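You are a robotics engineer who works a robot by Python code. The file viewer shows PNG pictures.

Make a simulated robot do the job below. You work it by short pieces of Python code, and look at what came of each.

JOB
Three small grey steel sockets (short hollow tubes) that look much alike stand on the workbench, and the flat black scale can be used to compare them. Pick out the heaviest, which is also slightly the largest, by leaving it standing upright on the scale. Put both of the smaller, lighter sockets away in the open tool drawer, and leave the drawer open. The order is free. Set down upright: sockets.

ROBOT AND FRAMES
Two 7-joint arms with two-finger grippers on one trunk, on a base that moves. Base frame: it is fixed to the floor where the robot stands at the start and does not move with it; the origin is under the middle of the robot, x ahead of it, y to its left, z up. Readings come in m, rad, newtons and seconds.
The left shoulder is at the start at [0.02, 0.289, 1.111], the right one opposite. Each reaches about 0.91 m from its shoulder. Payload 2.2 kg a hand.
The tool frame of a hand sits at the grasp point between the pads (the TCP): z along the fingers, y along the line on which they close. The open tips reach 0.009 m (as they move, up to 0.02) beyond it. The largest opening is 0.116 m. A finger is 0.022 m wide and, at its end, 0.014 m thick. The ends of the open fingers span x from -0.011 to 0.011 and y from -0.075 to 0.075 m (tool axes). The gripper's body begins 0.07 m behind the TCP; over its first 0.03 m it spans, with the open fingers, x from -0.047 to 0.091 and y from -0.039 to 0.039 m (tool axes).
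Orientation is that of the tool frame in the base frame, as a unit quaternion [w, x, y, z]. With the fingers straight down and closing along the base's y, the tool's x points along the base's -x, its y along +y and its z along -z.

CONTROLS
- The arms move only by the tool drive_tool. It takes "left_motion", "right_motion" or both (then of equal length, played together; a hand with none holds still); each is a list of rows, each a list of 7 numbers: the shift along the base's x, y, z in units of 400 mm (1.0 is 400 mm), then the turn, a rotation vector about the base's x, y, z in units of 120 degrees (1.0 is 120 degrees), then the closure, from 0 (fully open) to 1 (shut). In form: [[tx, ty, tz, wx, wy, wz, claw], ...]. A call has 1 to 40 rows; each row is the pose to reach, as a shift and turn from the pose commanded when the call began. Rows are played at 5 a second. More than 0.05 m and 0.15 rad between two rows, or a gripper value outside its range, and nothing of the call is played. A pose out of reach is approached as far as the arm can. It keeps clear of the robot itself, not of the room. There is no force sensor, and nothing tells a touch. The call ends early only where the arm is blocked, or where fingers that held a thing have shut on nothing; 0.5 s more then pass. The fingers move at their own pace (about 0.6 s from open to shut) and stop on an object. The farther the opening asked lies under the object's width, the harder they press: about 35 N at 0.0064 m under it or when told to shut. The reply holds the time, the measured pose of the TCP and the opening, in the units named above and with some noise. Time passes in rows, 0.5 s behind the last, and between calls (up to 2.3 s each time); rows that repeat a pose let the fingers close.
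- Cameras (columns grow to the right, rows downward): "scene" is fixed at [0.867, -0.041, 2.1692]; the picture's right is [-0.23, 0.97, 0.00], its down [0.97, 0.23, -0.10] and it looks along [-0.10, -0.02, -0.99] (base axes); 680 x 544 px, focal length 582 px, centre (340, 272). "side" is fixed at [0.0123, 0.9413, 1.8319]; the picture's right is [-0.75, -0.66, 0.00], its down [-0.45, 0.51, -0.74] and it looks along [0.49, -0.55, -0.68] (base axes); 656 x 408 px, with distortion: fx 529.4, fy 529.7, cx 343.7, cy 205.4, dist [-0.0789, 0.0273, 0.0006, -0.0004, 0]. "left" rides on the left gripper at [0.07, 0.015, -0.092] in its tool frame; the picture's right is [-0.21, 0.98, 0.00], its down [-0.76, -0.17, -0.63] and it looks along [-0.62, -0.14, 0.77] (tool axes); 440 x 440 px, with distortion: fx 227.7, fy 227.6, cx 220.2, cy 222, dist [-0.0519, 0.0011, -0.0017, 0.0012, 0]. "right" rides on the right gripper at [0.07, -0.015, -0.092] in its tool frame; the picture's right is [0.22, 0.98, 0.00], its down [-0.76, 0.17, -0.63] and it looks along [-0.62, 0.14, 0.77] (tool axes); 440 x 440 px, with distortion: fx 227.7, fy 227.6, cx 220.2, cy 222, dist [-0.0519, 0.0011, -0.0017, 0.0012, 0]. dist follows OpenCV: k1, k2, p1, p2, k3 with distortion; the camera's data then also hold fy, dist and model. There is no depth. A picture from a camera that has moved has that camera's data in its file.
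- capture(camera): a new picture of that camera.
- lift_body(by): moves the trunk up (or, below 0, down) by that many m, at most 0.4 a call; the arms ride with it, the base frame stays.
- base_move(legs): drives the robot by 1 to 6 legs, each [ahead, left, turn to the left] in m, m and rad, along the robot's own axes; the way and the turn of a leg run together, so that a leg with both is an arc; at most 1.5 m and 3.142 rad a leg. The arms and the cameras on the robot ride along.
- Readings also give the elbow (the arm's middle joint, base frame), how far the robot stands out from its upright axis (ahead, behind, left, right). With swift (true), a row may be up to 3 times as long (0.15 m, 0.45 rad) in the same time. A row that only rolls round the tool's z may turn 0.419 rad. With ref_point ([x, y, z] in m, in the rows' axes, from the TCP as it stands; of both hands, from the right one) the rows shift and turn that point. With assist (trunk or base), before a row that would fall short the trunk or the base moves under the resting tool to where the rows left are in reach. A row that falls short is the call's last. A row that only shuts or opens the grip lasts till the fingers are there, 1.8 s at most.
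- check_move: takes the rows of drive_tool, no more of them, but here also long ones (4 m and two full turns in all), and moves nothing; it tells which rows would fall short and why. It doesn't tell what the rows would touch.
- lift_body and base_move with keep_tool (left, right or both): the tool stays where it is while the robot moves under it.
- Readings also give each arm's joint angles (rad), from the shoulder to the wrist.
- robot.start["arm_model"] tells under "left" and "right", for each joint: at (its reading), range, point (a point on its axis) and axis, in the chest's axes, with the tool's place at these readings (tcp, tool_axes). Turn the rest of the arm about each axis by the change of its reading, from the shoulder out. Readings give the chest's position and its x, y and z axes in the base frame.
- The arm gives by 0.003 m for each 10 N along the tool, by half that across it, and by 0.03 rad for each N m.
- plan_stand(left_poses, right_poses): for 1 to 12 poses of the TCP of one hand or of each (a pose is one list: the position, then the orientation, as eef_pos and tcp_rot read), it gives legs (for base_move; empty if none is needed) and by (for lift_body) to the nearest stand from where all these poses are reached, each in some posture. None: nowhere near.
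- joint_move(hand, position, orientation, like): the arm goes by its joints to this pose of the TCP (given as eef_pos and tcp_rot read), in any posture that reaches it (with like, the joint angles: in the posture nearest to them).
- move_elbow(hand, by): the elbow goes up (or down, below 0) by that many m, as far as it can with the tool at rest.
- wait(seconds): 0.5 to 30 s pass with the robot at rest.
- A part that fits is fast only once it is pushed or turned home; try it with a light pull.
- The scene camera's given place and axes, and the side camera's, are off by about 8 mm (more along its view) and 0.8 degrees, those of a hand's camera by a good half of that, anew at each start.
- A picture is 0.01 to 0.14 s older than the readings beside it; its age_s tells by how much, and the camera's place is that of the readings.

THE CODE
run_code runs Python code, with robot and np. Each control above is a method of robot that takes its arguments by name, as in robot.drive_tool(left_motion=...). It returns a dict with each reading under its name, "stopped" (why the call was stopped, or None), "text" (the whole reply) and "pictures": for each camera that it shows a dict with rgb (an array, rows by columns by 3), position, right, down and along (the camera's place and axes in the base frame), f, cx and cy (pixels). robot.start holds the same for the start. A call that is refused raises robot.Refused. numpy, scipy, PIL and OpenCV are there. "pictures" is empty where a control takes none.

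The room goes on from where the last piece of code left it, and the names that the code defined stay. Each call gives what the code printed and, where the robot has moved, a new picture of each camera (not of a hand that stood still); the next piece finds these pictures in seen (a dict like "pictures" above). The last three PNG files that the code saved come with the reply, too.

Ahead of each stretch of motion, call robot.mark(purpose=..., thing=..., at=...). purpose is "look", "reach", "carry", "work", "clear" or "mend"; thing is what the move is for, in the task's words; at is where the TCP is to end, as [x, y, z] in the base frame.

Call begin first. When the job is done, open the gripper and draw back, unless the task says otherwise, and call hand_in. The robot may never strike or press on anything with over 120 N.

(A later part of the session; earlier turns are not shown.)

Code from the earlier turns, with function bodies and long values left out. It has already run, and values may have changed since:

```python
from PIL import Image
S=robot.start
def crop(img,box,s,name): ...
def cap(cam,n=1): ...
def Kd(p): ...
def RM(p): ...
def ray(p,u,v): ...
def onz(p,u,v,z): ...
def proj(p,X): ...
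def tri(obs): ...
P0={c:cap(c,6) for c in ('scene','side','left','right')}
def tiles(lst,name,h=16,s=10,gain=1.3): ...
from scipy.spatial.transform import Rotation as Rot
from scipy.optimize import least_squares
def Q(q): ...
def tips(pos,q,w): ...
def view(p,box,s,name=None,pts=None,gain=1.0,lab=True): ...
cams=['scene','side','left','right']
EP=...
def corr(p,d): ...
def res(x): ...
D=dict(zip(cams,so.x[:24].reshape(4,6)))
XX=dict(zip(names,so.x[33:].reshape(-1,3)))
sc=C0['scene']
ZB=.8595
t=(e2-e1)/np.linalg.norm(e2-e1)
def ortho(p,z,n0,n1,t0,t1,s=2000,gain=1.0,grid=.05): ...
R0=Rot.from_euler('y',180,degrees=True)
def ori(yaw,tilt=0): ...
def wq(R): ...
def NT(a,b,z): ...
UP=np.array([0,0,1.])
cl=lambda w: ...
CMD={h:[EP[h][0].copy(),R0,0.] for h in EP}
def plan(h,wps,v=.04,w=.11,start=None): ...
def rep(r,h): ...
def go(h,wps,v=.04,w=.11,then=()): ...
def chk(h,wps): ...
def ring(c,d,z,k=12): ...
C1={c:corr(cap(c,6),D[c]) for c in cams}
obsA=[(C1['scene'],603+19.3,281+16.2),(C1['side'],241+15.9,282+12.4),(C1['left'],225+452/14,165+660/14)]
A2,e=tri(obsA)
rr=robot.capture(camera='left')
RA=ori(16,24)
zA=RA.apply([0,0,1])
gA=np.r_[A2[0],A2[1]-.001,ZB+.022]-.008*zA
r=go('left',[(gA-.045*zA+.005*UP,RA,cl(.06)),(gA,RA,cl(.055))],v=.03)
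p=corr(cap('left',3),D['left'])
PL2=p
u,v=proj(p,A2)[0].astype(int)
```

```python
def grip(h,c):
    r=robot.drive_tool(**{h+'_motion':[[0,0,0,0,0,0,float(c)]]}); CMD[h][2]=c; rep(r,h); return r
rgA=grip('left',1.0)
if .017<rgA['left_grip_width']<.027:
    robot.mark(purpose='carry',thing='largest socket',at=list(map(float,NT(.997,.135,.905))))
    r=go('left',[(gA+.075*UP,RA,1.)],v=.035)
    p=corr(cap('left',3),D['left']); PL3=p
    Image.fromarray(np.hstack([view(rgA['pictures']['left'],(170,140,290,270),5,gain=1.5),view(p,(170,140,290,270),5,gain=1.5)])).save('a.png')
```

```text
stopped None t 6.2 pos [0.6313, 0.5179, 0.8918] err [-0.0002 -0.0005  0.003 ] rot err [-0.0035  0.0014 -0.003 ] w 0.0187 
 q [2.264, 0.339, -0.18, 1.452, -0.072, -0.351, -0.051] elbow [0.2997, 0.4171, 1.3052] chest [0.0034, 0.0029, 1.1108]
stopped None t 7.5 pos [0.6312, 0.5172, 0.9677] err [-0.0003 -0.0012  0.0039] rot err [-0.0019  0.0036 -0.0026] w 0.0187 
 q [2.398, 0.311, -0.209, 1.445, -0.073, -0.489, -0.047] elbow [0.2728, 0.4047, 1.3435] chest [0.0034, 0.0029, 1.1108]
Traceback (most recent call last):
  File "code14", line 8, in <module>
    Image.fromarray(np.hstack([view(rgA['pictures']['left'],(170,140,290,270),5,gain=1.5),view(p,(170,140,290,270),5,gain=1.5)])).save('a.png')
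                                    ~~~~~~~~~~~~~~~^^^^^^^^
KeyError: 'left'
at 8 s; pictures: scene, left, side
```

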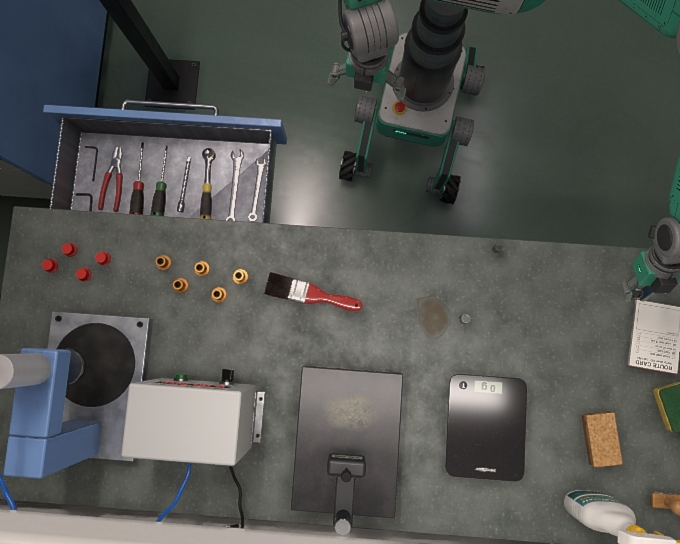

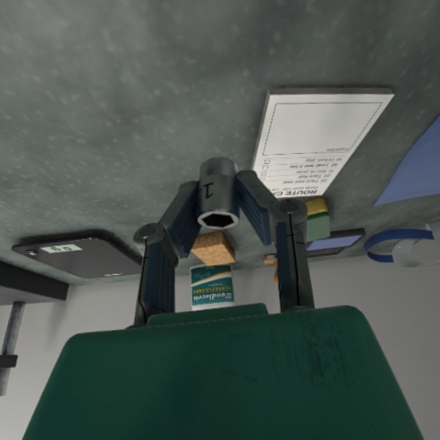

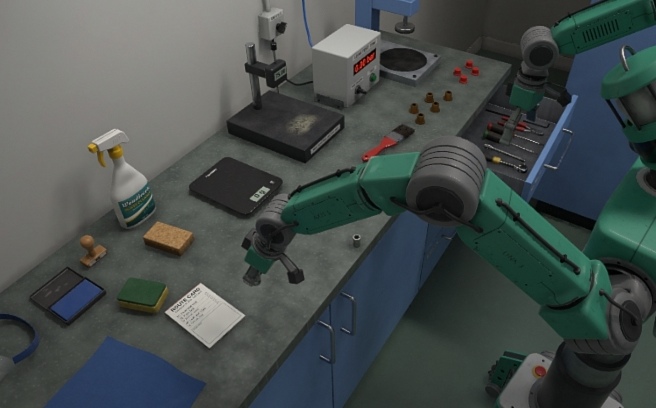

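```python
Image.fromarray(np.hstack([view(PL2,(170,140,290,270),5,gain=1.5),view(PL3,(170,140,290,270),5,gain=1.5)])).save('a.png')
print('sponge top',tri([(C1['scene'],659.5,392),(C1['side'],166.5,285)]),'cork',tri([(C1['scene'],603,439),(C1['side'],168.5,235)]))
robot.mark(purpose='carry',thing='largest socket',at=[.84,.62,.967])
r=robot.base_move(legs=[[.21,.10,0]]); print(r['text'])
for h in CMD: CMD[h][0]=np.array(r[h+'_eef_pos']); CMD[h][1]=Q(r[h+'_tcp_rot'])
```

```text
sponge top (array([0.8169, 0.6356, 0.882 ]), [0.0018, 0.0018]) cork (array([0.944 , 0.5371, 0.8822]), [0.0006, 0.0006])
time: 9.9
left_eef_pos: [0.8411, 0.6182, 0.9672]
left_tcp_rot: [0.205, -0.137, 0.969, 0.027]
left_grip_width: 0.0187
left_joint angles: [2.396, 0.311, -0.209, 1.445, -0.073, -0.487, -0.047]
left_elbow: [0.4864, 0.5033, 1.3454]
right_eef_pos: [0.5934, -0.0185, 1.1142]
right_tcp_rot: [-0.001, -0.001, 1.0, 0.0]
right_grip_width: 0.1145
right_joint angles: [2.955, 0.012, 0.501, 1.937, -0.117, -1.047, 0.55]
right_elbow: [0.326, -0.1807, 1.4656]
trunk travel left (down, up): [-0.254, 0.236]
robot x, y, heading: [0.2125, 0.0994, 0.002]
stands out: [0.654, 0.303, 0.556, 0.353]
chest position: [0.2146, 0.1017, 1.1097]
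chest axes: [[1.0, 0.0014, -0.0035], [-0.0014, 1.0, -0.0023], [0.0035, 0.0023, 1.0]]
at 10 s; pictures: scene, right, left, side, a.png
```

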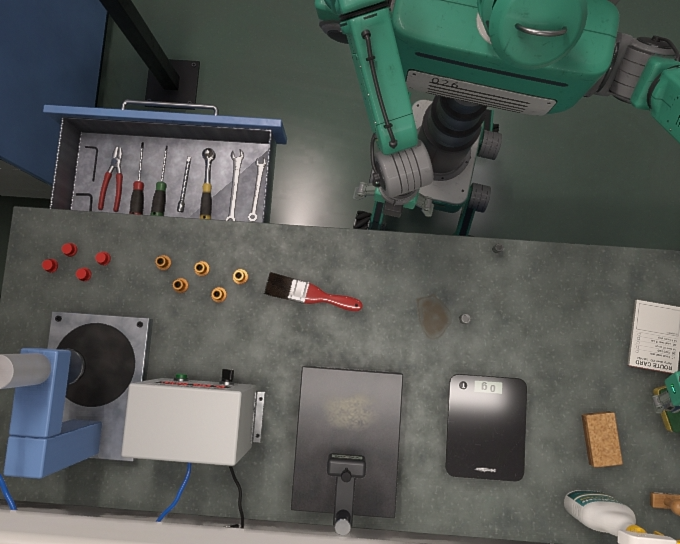

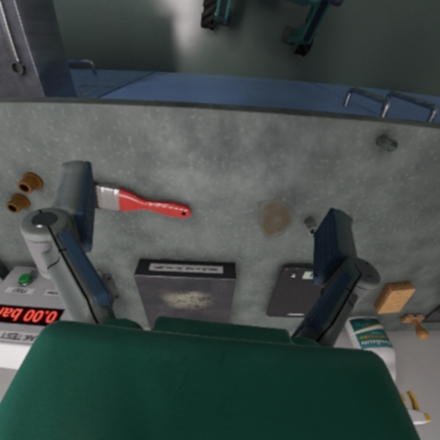

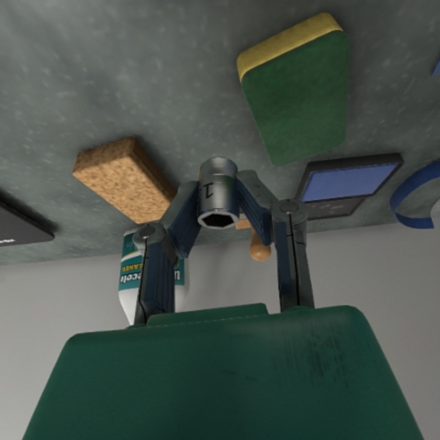

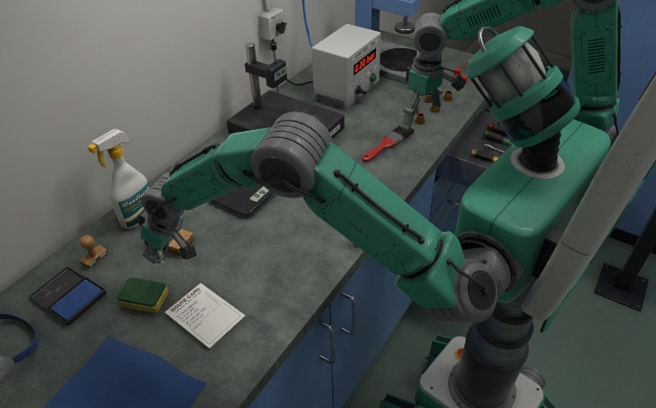

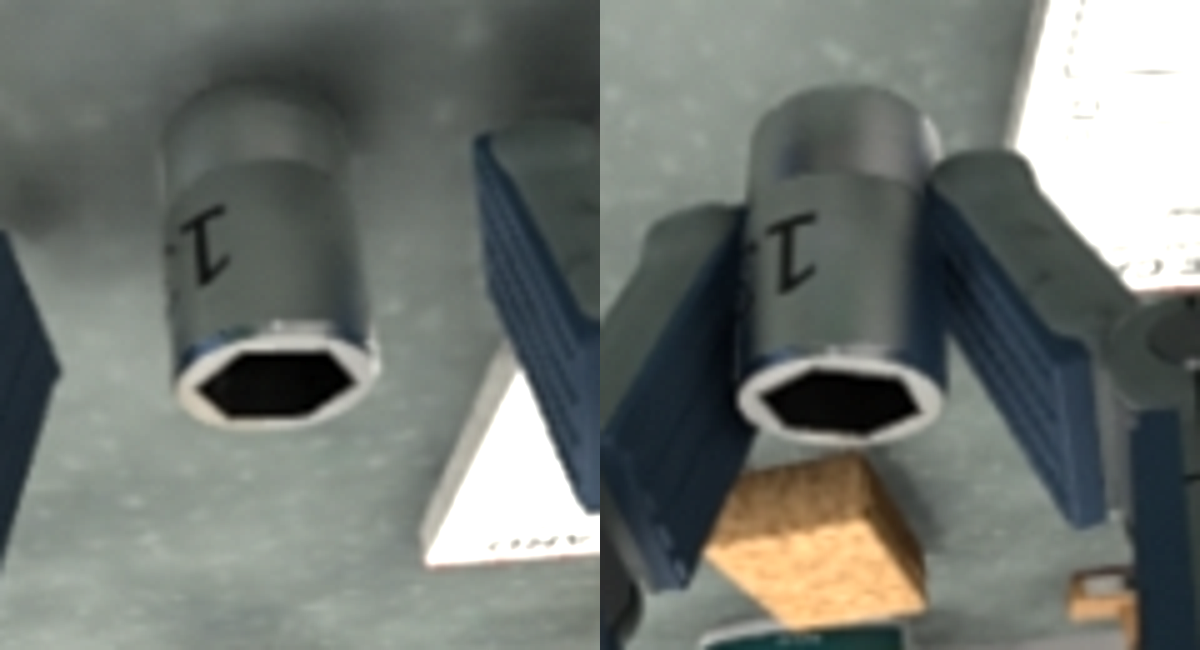

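```python
C2={c:corr(cap(c,6),D[c]) for c in cams}; rB=r
view(C2['left'],(185,145,255,240),12,'a.png',gain=1.3)
view(PL2,(190,145,260,240),12,'b.png',gain=1.7)
Image.fromarray(np.vstack([view(PL2,(100,150,350,290),4,gain=1.7),view(PL3,(100,150,350,290),4,gain=1.7)])).save('c.png')
```

```text
at 10 s; pictures: a.png, b.png, c.png
```

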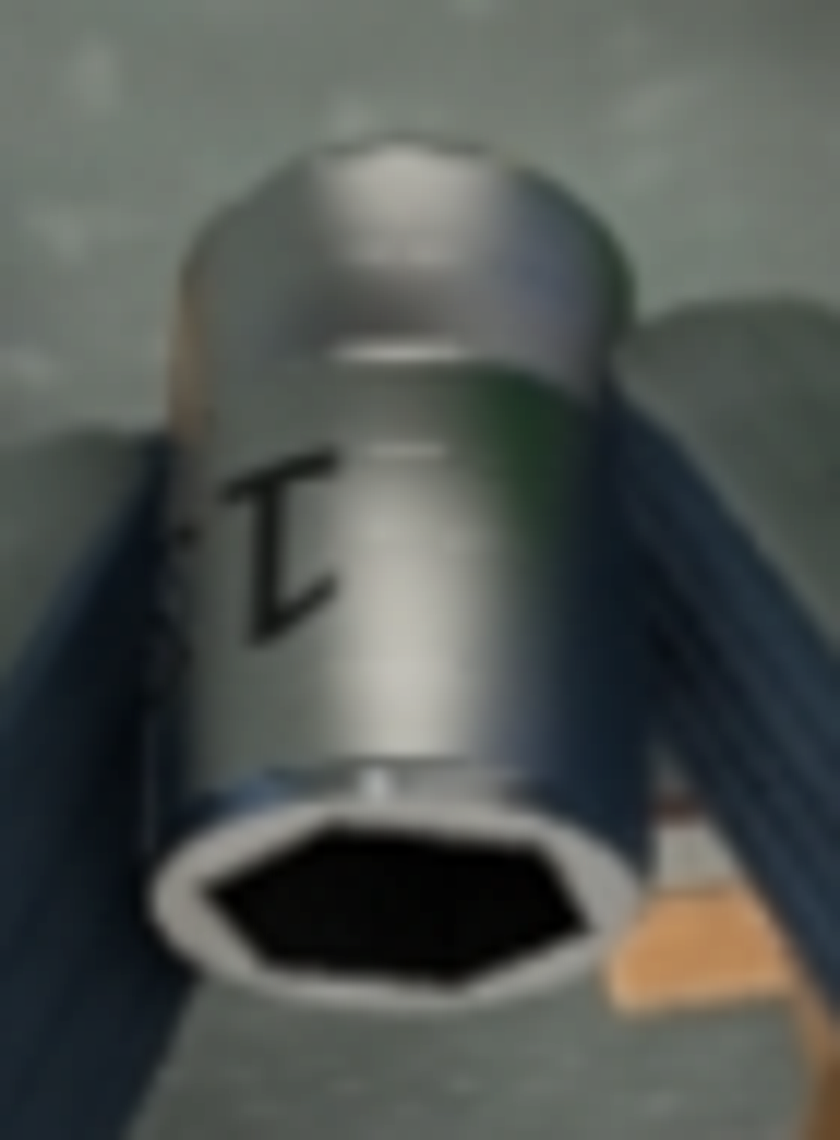

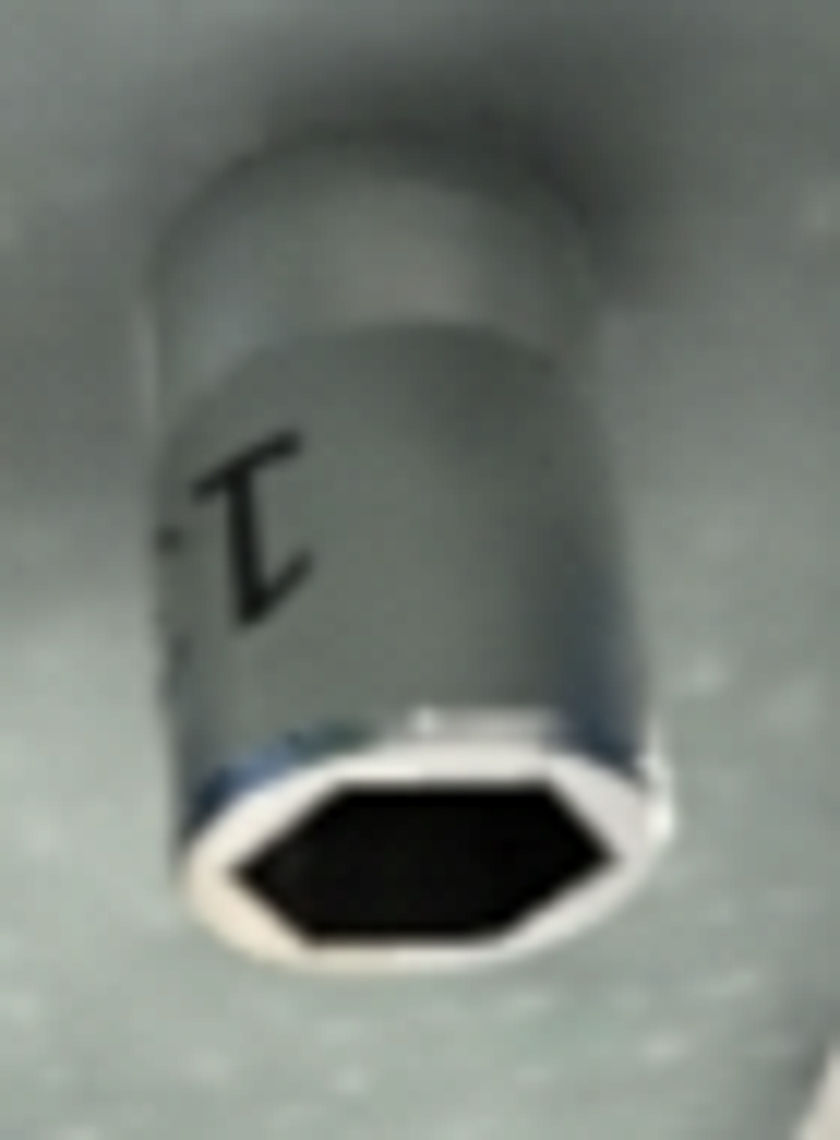

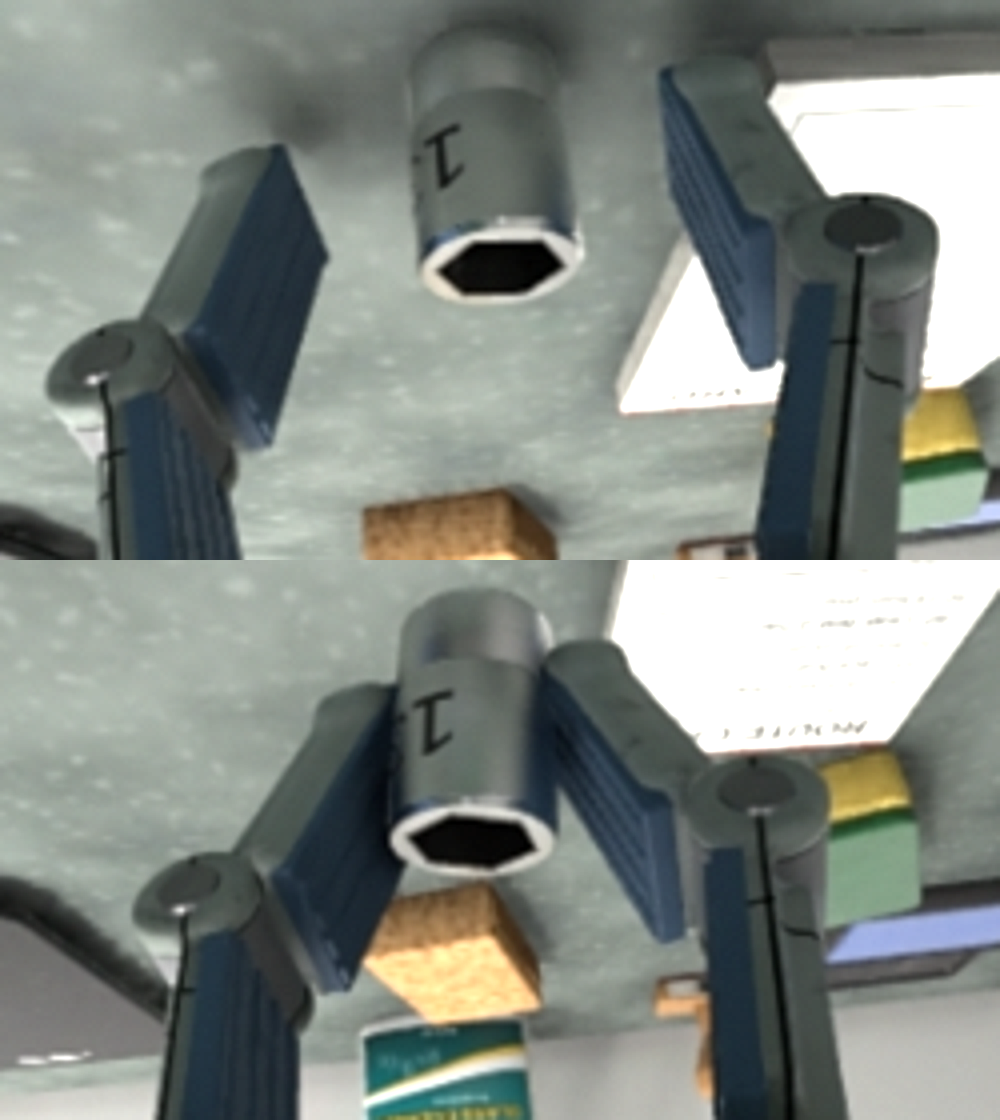

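```python
pre=np.array([(225,875),(338,783),(548,778),(620,858),(495,942),(305,947),(192,493),(300,437),(240,622),(312,555)])/12+[190,145]
held=np.array([(200,888),(335,820),(542,845),(592,930),(455,990),(255,965),(222,493),(338,455),(255,645),(338,580)])/12+[185,145]
top,e=tri([(PL2,*pre[:6].mean(0))]+obsA[:2]); print(top,e)
H=np.array([onz(PL2,*q,top[2]) for q in pre[:6]]); c=H.mean(0); print(c,np.linalg.norm(H-c,axis=1))
def oncyl(p,q,c,rad):
    o,d=ray(p,*q); a=d[:2]@d[:2]; b=(o-c)[:2]@d[:2]; k=(o-c)[:2]@(o-c)[:2]-rad**2; return o+d*(-b-np.sqrt(max(b*b-a*k,0)))/a
M=np.r_[H,[oncyl(PL2,q,c,.0109) for q in pre[6:]]]-c
bot=oncyl(PL2,np.array([375,128])/12+[190,145],c,.0105); print(M,bot)
def f(x): 
    R=Rot.from_rotvec(x[:3]); return np.r_[(proj(C2['left'],R.apply(M)+x[3:])-held).ravel(),(proj(C2['left'],R.apply(bot-c)+x[3:])[0]-(np.array([412,135])/12+[185,145]))*[.2,1]]
s=least_squares(f,np.r_[0,0,0,CMD['left'][0]],x_scale=.01); print(s.x,np.degrees(s.x[:3]),s.cost)
Rt=Q(rB['left_tcp_rot']); axA=Rt.inv().apply(Rot.from_rotvec(s.x[:3]).apply(UP)); botA=Rt.inv().apply(s.x[3:]-rB['left_eef_pos'])-axA*(c[2]-bot[2]); print(axA,Rt.inv().apply(UP),botA,Rt.apply(botA))
view(PL3,(10,220,130,290),8,'a.png',[XX['btn'],XX['disp'],XX['logo']],1.6)
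view(C2['right'],(250,120,410,310),6,'b.png',[XX['btn'],XX['disp'],XX['stain'],XX['B'],XX['C']],1.3);
```

```text
[0.6348 0.5199 0.8923] [0.0015, 0.0006, 0.0017]
[0.6381 0.5201 0.8923] [0.0092 0.0092 0.0092 0.0093 0.0092 0.0093]
[[ 0.0001 -0.0092  0.    ]
 [-0.008  -0.0045  0.    ]
 [-0.0079  0.0048  0.    ]
 [-0.0002  0.0093  0.    ]
 [ 0.0081  0.0045  0.    ]
 [ 0.0078 -0.005   0.    ]
 [-0.0047 -0.0098 -0.0181]
 [-0.0097 -0.005  -0.0175]
 [-0.0072 -0.0082 -0.0091]
 [-0.0097 -0.0049 -0.0109]] [0.6276 0.5201 0.8567]
[ 0.0847  0.0635 -0.1399  0.8469  0.6164  0.97  ] [ 4.8513  3.6408 -8.014 ] 1.0942127688521468
[-0.43   -0.1049 -0.8967] [-0.4045 -0.0038 -0.9145] [0.0096 0.0004 0.0315] [ 0.0037  0.0014 -0.0327]
at 10 s; pictures: a.png, b.png
```

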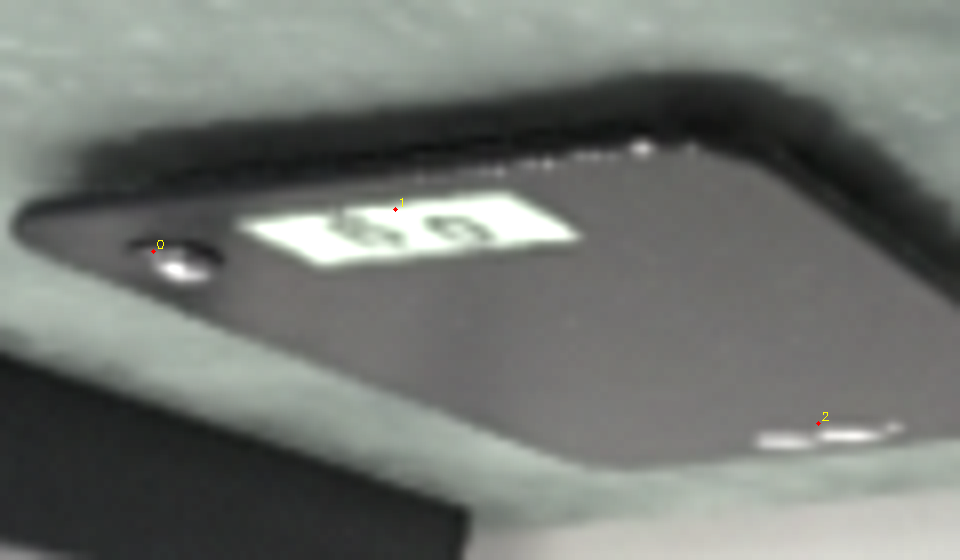

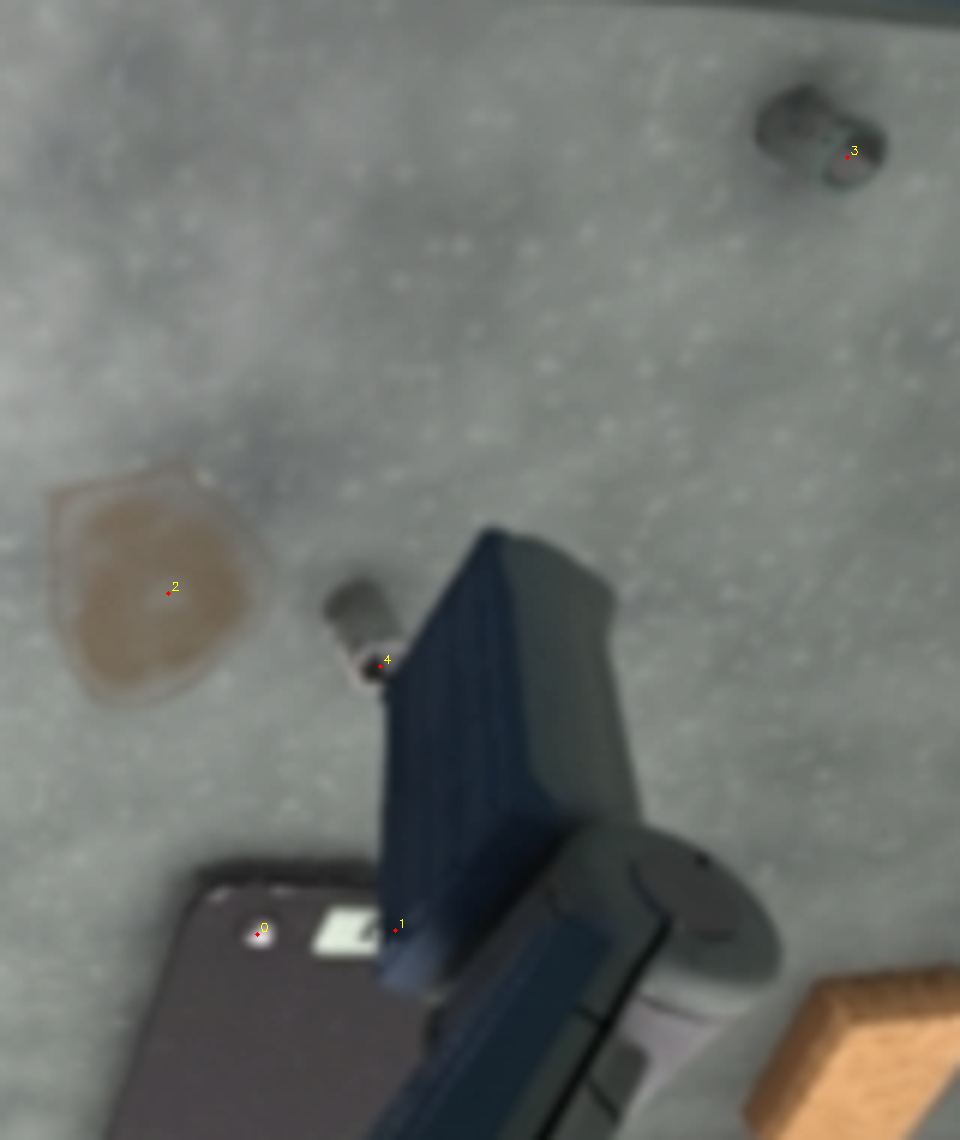

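```python
def level(R,ax):
    a=R.apply(ax); k=np.cross(a,UP); return Rot.from_rotvec(k/np.linalg.norm(k)*np.arccos(a@UP))*R
RS=level(ori(-5,24),axA)
spot=NT(1.005,.133,.876)
pS=spot-RS.apply(botA); print(pS,RS.apply([0,0,1]))
wps=[(np.array([.915,.42,.968]),level(ori(2,24),axA),1.),(pS+[-.008,.012,.045],RS,1.),(pS+.018*UP,RS,1.)]
tx=robot.check_move(left_motion=plan('left',wps+[(pS-.003*UP,RS,1.)]))['text']; print(tx)
if tx.startswith('every'):
    robot.mark(purpose='carry',thing='largest socket',at=list(map(float,pS)))
    r=go('left',wps)
    PL5=corr(cap('left',4),D['left']); view(PL5,(0,0,440,320),3,'a.png',[XX['btn'],XX['disp'],XX['logo'],spot],1.4)
```

```text
[0.9664 0.2944 0.9084] [ 0.4223 -0.1325 -0.8967]
every row is in reach
stopped None t 13.3 pos [0.9663, 0.2939, 0.9258] err [-0.0001 -0.0005 -0.0006] rot err [ 0.0006  0.0015 -0.0029] w 0.0187 
 q [2.047, -0.045, 0.134, 0.983, 0.0, -0.616, 0.01] elbow [0.5672, 0.3672, 1.2498] chest [0.2164, 0.0981, 1.1114]
at 13 s; pictures: scene, left, side, a.png
```

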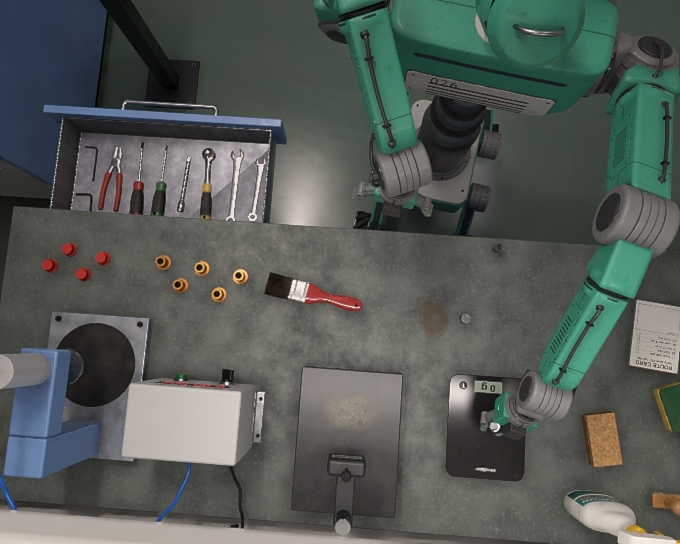

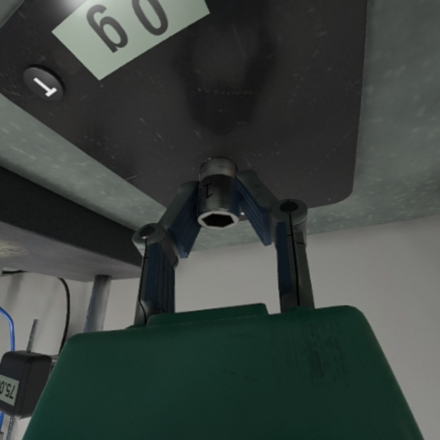

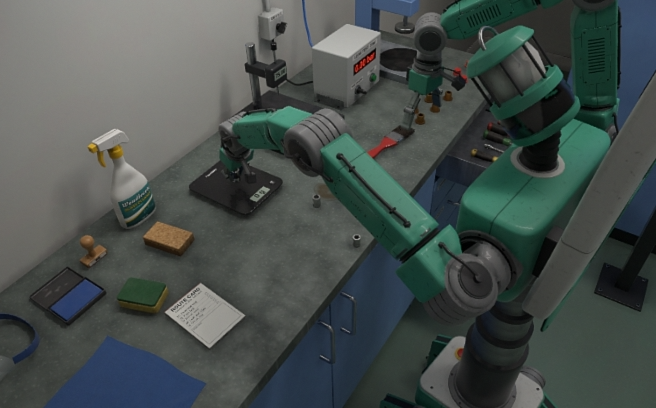

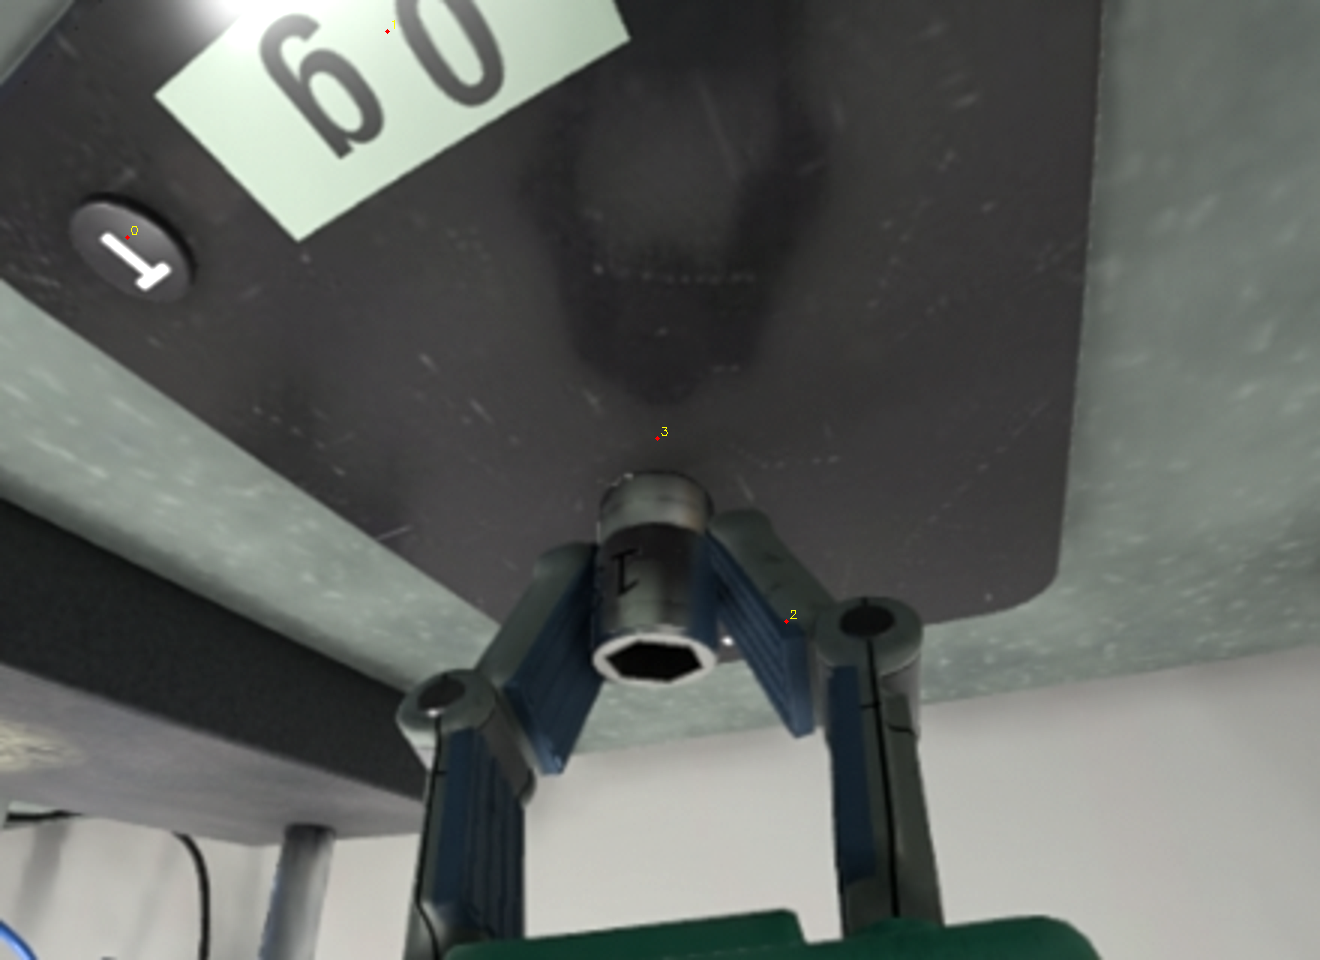

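```python
c5=np.array([(298,242),(631,39),(154,96)])/3; c3=np.array([(320,267),(582,237),(236,222)])/8+[10,220]; cs=np.array([(217,688),(327,696),(219,643)])/4+[420,220]
for a,b,c in zip(c5,c3,cs): print(tri([(PL5,*a),(PL3,*b)]),tri([(PL5,*a),(PL3,*b),(sc,*c)]),onz(sc,*c,.876))
for z in (.872,.876,.88): print(z,np.linalg.norm(onz(PL5,*c5[0],z)-onz(PL5,*c5[1],z)),np.linalg.norm(onz(sc,*cs[0],z)-onz(sc,*cs[1],z)),'width',[round(onz(PL5,u/3,v/3,z)@t,4) for u,v in [(0,279),(490,618),(1100,20),(1065,500)]],[round(onz(sc,420+u/4,220+v/4,z)@t,4) for u,v in [(112,800),(424,800)]])
```

```text
(array([0.9108, 0.2521, 0.8794]), [0.0014, 0.0014]) (array([0.9109, 0.2508, 0.8785]), [0.0007, 0.0022, 0.0017]) [0.9099 0.25   0.876 ]
(array([0.9028, 0.31  , 0.877 ]), [0.0023, 0.0023]) (array([0.9017, 0.3097, 0.8773]), [0.0017, 0.003, 0.0016]) [0.9004 0.309  0.876 ]
(array([0.8881, 0.2473, 0.8778]), [0.0015, 0.0015]) (array([0.8873, 0.2468, 0.8777]), [0.0012, 0.0022, 0.0017]) [0.886  0.2461 0.876 ]
0.872 0.06279391069182923 0.0600156242628286 width [np.float64(0.0422), np.float64(0.0434), np.float64(0.2155), np.float64(0.2157)] [np.float64(0.0488), np.float64(0.2176)]
0.876 0.060490008721725955 0.059831295424399376 width [np.float64(0.0473), np.float64(0.0485), np.float64(0.2143), np.float64(0.2145)] [np.float64(0.0481), np.float64(0.2164)]
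0.88 0.0581861067516227 0.059646966585970185 width [np.float64(0.0525), np.float64(0.0536), np.float64(0.2131), np.float64(0.2133)] [np.float64(0.0474), np.float64(0.2152)]
at 13 s; pictures: none, as the robot has not moved
```

```python
r=go('left',[(pS-.0005*UP,RS,1.)],v=.01)
p=corr(cap('left',2),D['left']); view(p,(100,80,340,260),4,'a.png',None,1.6)
def disp(name='b.png'):
    p=cap('scene',4); Image.fromarray(view(p,(440,365,540,465),7)[::-1,::-1]).save(name)
disp()
```

```text
stopped None t 14.6 pos [0.9667, 0.2954, 0.9077] err [ 0.0003  0.001  -0.0002] rot err [ 0.0006  0.0015 -0.0029] w 0.0187 
 q [2.019, -0.045, 0.134, 0.984, -0.002, -0.586, 0.009] elbow [0.5728, 0.3663, 1.2391] chest [0.2163, 0.0982, 1.1114]
at 15 s; pictures: scene, left, side, a.png, b.png
```

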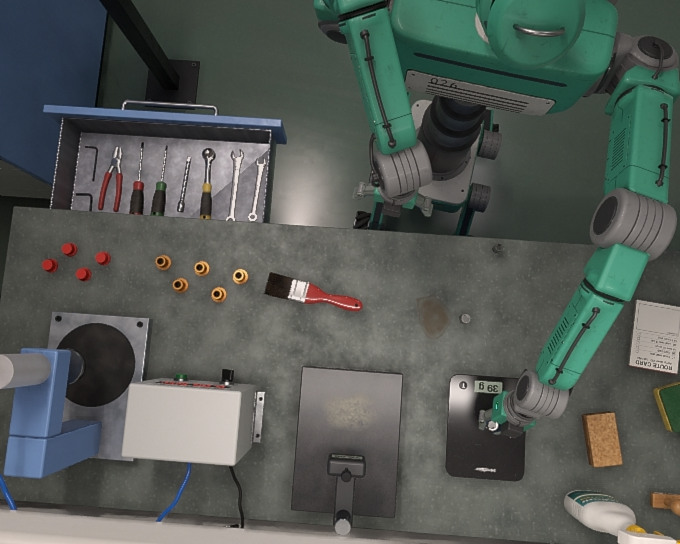

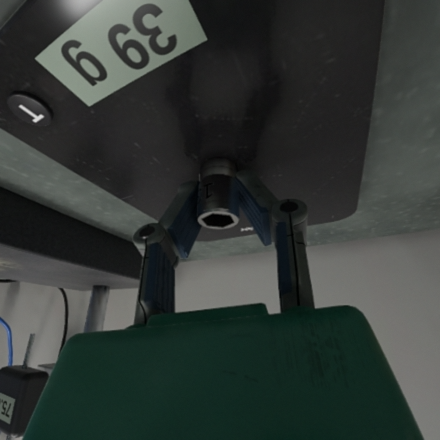

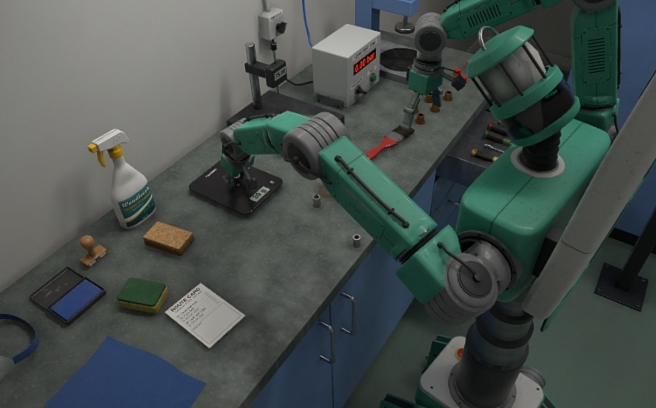

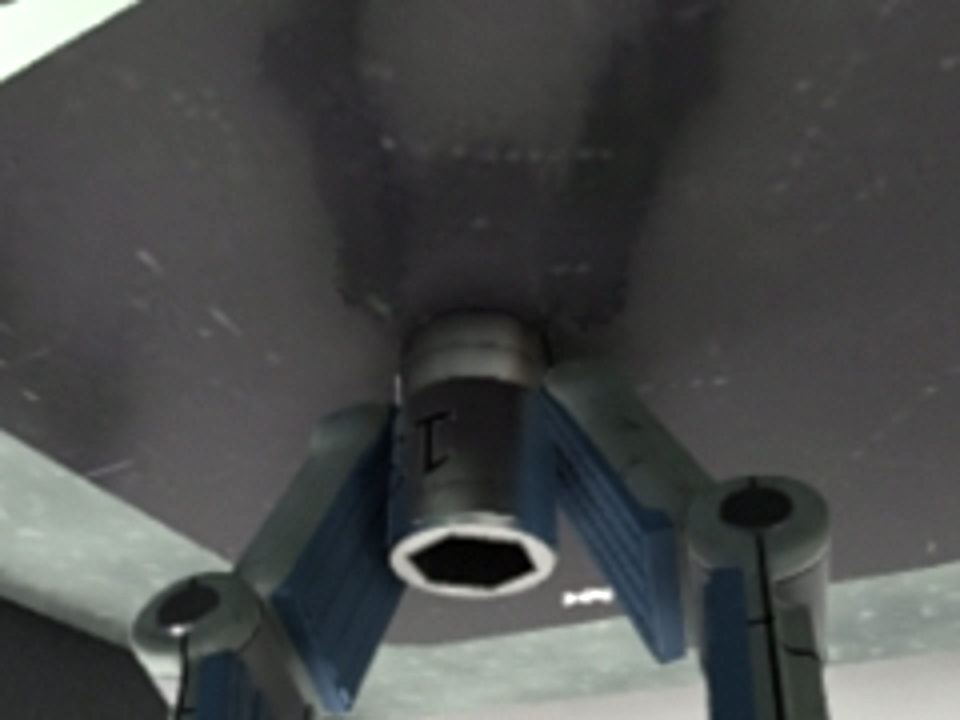

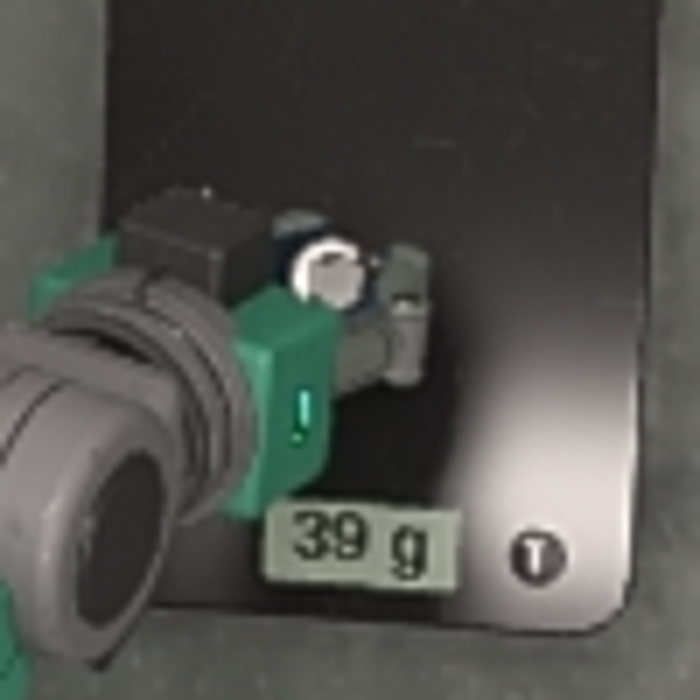

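```python
park=np.array([.78,.50,1.03])
robot.mark(purpose='clear',thing='largest socket',at=list(map(float,park)))
grip('left',cl(.052))
zS=RS.apply([0,0,1])
r=go('left',[(pS-.05*zS,RS,cl(.052)),(pS-.09*zS+[-.02,.02,0],RS,cl(.052)),(park,ori(8,15),cl(.052))])
ps=corr(cap('scene',4),D['scene']); tiles([(ps,498,248),(ps,465,318),(ps,490,427)],'c.png'); disp()
same=np.abs(ps['rgb'][308:329,455:476].astype(float)-C2['scene']['rgb'][308:329,455:476]).mean(); print('diff',same)
RC=ori(0); gC=np.r_[XX['C'][:2],ZB+.031]
if same<5:
    robot.mark(purpose='reach',thing='smaller socket',at=list(map(float,gC)))
    r=go('right',[(gC+[-.015,-.02,.09],RC,cl(.065)),(gC+.04*UP,RC,cl(.055))])
    PR1=p=corr(cap('right',4),D['right']); u,v=proj(p,XX['C'])[0].astype(int); print(u,v)
    view(p,(u-45,v-55,u+45,v+35),10,'a.png',np.r_[ring(XX['C'],.02,XX['C'][2]),ring(XX['C'],.02,ZB)],1.4,False)
```

```text
stopped None t 15.3 pos [0.9671, 0.2953, 0.9079] err [ 0.0007  0.0009 -0.    ] rot err [ 0.0006  0.0015 -0.0029] w 0.0501 
 q [2.018, -0.045, 0.134, 0.979, -0.002, -0.59, 0.009] elbow [0.5731, 0.3675, 1.24] chest [0.2163, 0.0981, 1.1114]
stopped None t 18.4 pos [0.7816, 0.4997, 1.0295] err [ 0.0016 -0.0003 -0.0005] rot err [ 0.0018  0.0045 -0.002 ] w 0.0501 
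 q [2.616, 0.148, -0.134, 1.662, -0.072, -0.677, -0.012] elbow [0.4406, 0.4435, 1.4069] chest [0.2152, 0.0996, 1.1102]
diff 0.46787603930461075
stopped None t 21.6 pos [0.7574, 0.1951, 0.9301] err [-0.0008 -0.0023 -0.0004] rot err [-0.006  0.002  0.004] w 0.0543 
 q [2.033, -0.326, 0.796, 0.981, -0.623, -1.192, 0.922] elbow [0.544, -0.0506, 1.2446] chest [0.217, 0.1016, 1.1101]
220 177
at 22 s; pictures: scene, right, left, side, c.png, b.png, a.png
```

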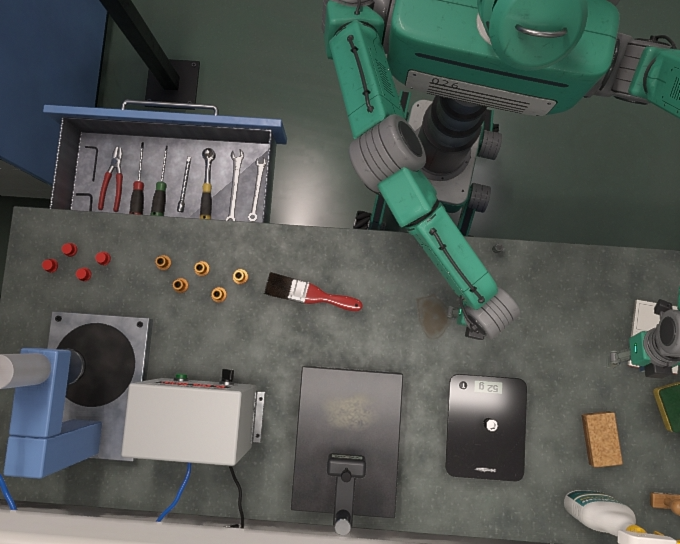

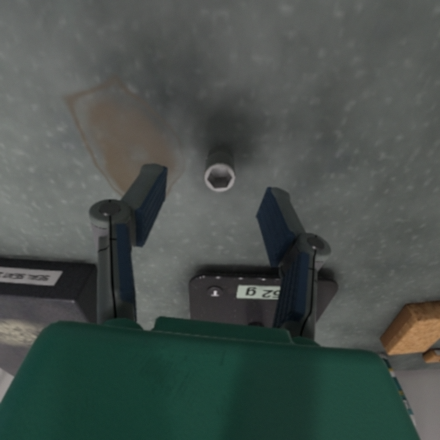

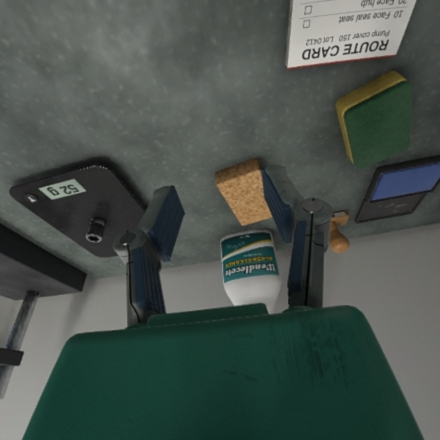

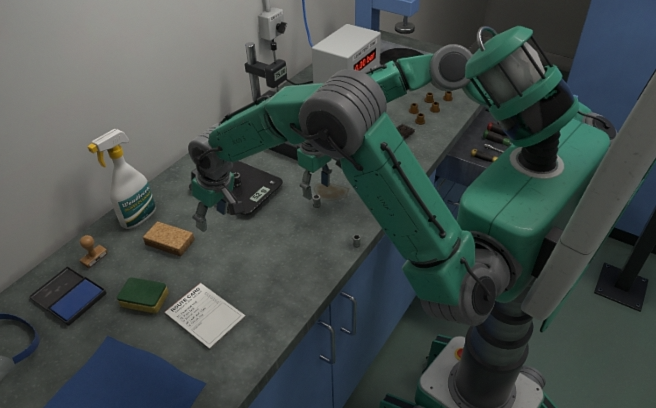

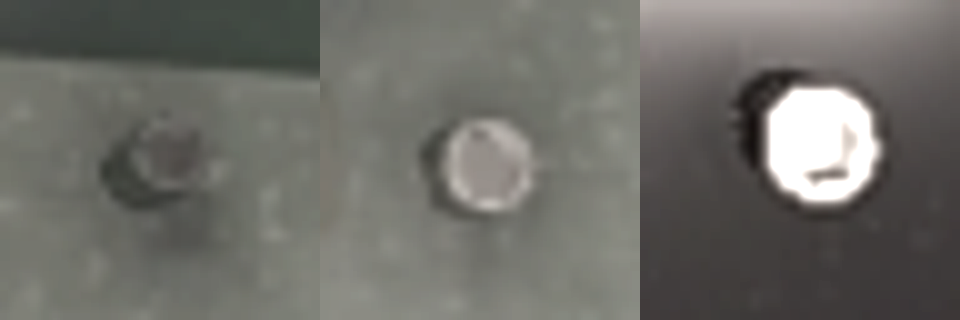

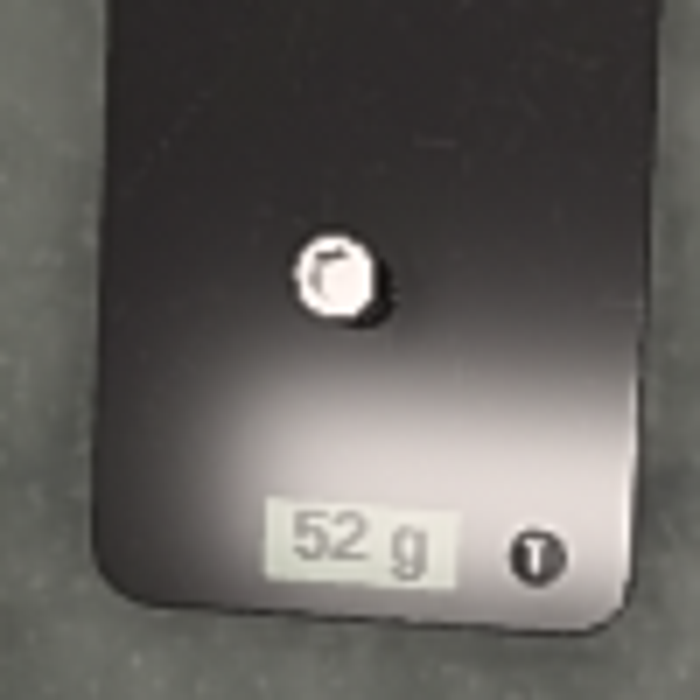

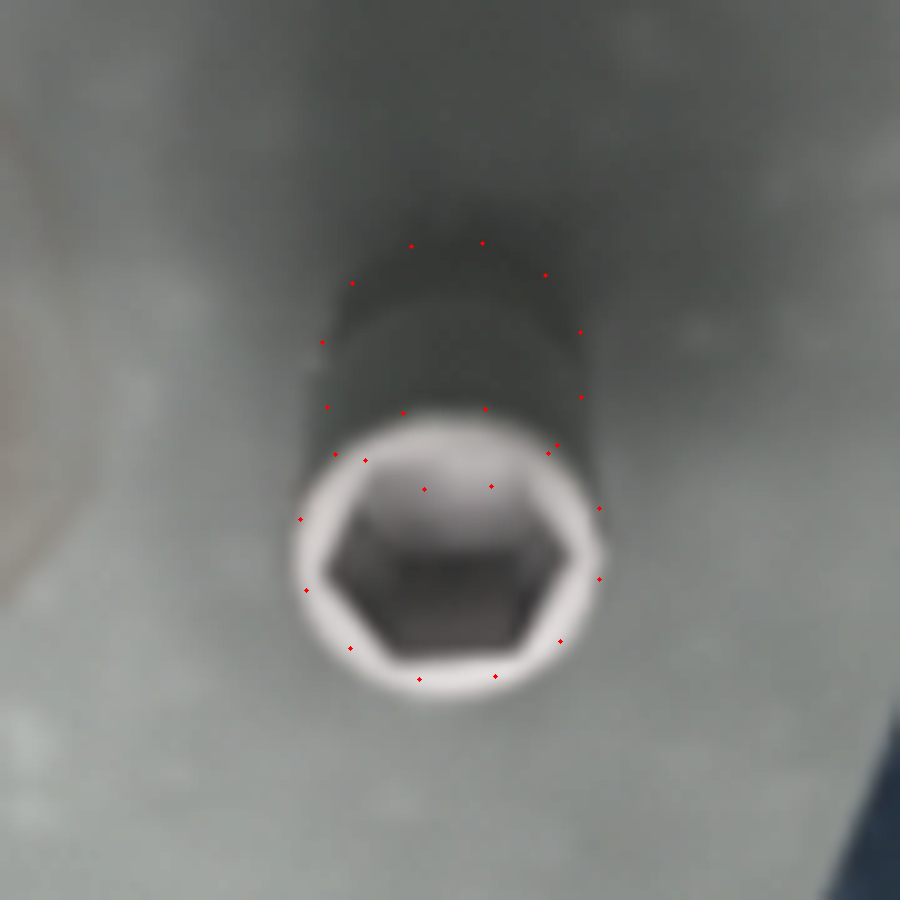

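```python
gC=gC+[.001,.001,0]
r=go('right',[(gC,RC,cl(.045))],v=.025)
PR2=corr(cap('right',4),D['right'])
rgC=grip('right',1.0)
PR3=corr(cap('right',4),D['right'])
Image.fromarray(np.hstack([view(PR2,(180,165,260,255),8,gain=1.6),view(PR3,(180,165,260,255),8,gain=1.6)])).save('a.png')
ps=corr(cap('scene',4),D['scene']); Image.fromarray(ortho(ps,.697,.28,.66,-.80,-.36)).save('b.png')
```

```text
stopped None t 22.8 pos [0.7583, 0.1962, 0.8915] err [-0.0009 -0.0022  0.001 ] rot err [-0.004 -0.004  0.004] w 0.0444 
 q [1.96, -0.33, 0.794, 0.977, -0.688, -1.147, 0.948] elbow [0.5512, -0.0494, 1.2184] chest [0.2166, 0.1017, 1.109]
stopped None t 24.0 pos [0.7583, 0.1959, 0.891] err [-0.0009 -0.0025  0.0005] rot err [-0.004  0.     0.004] w 0.017 
 q [1.958, -0.328, 0.794, 0.976, -0.686, -1.147, 0.944] elbow [0.5509, -0.0497, 1.2161] chest [0.2167, 0.1016, 1.1091]
at 24 s; pictures: scene, right, side, a.png, b.png
```

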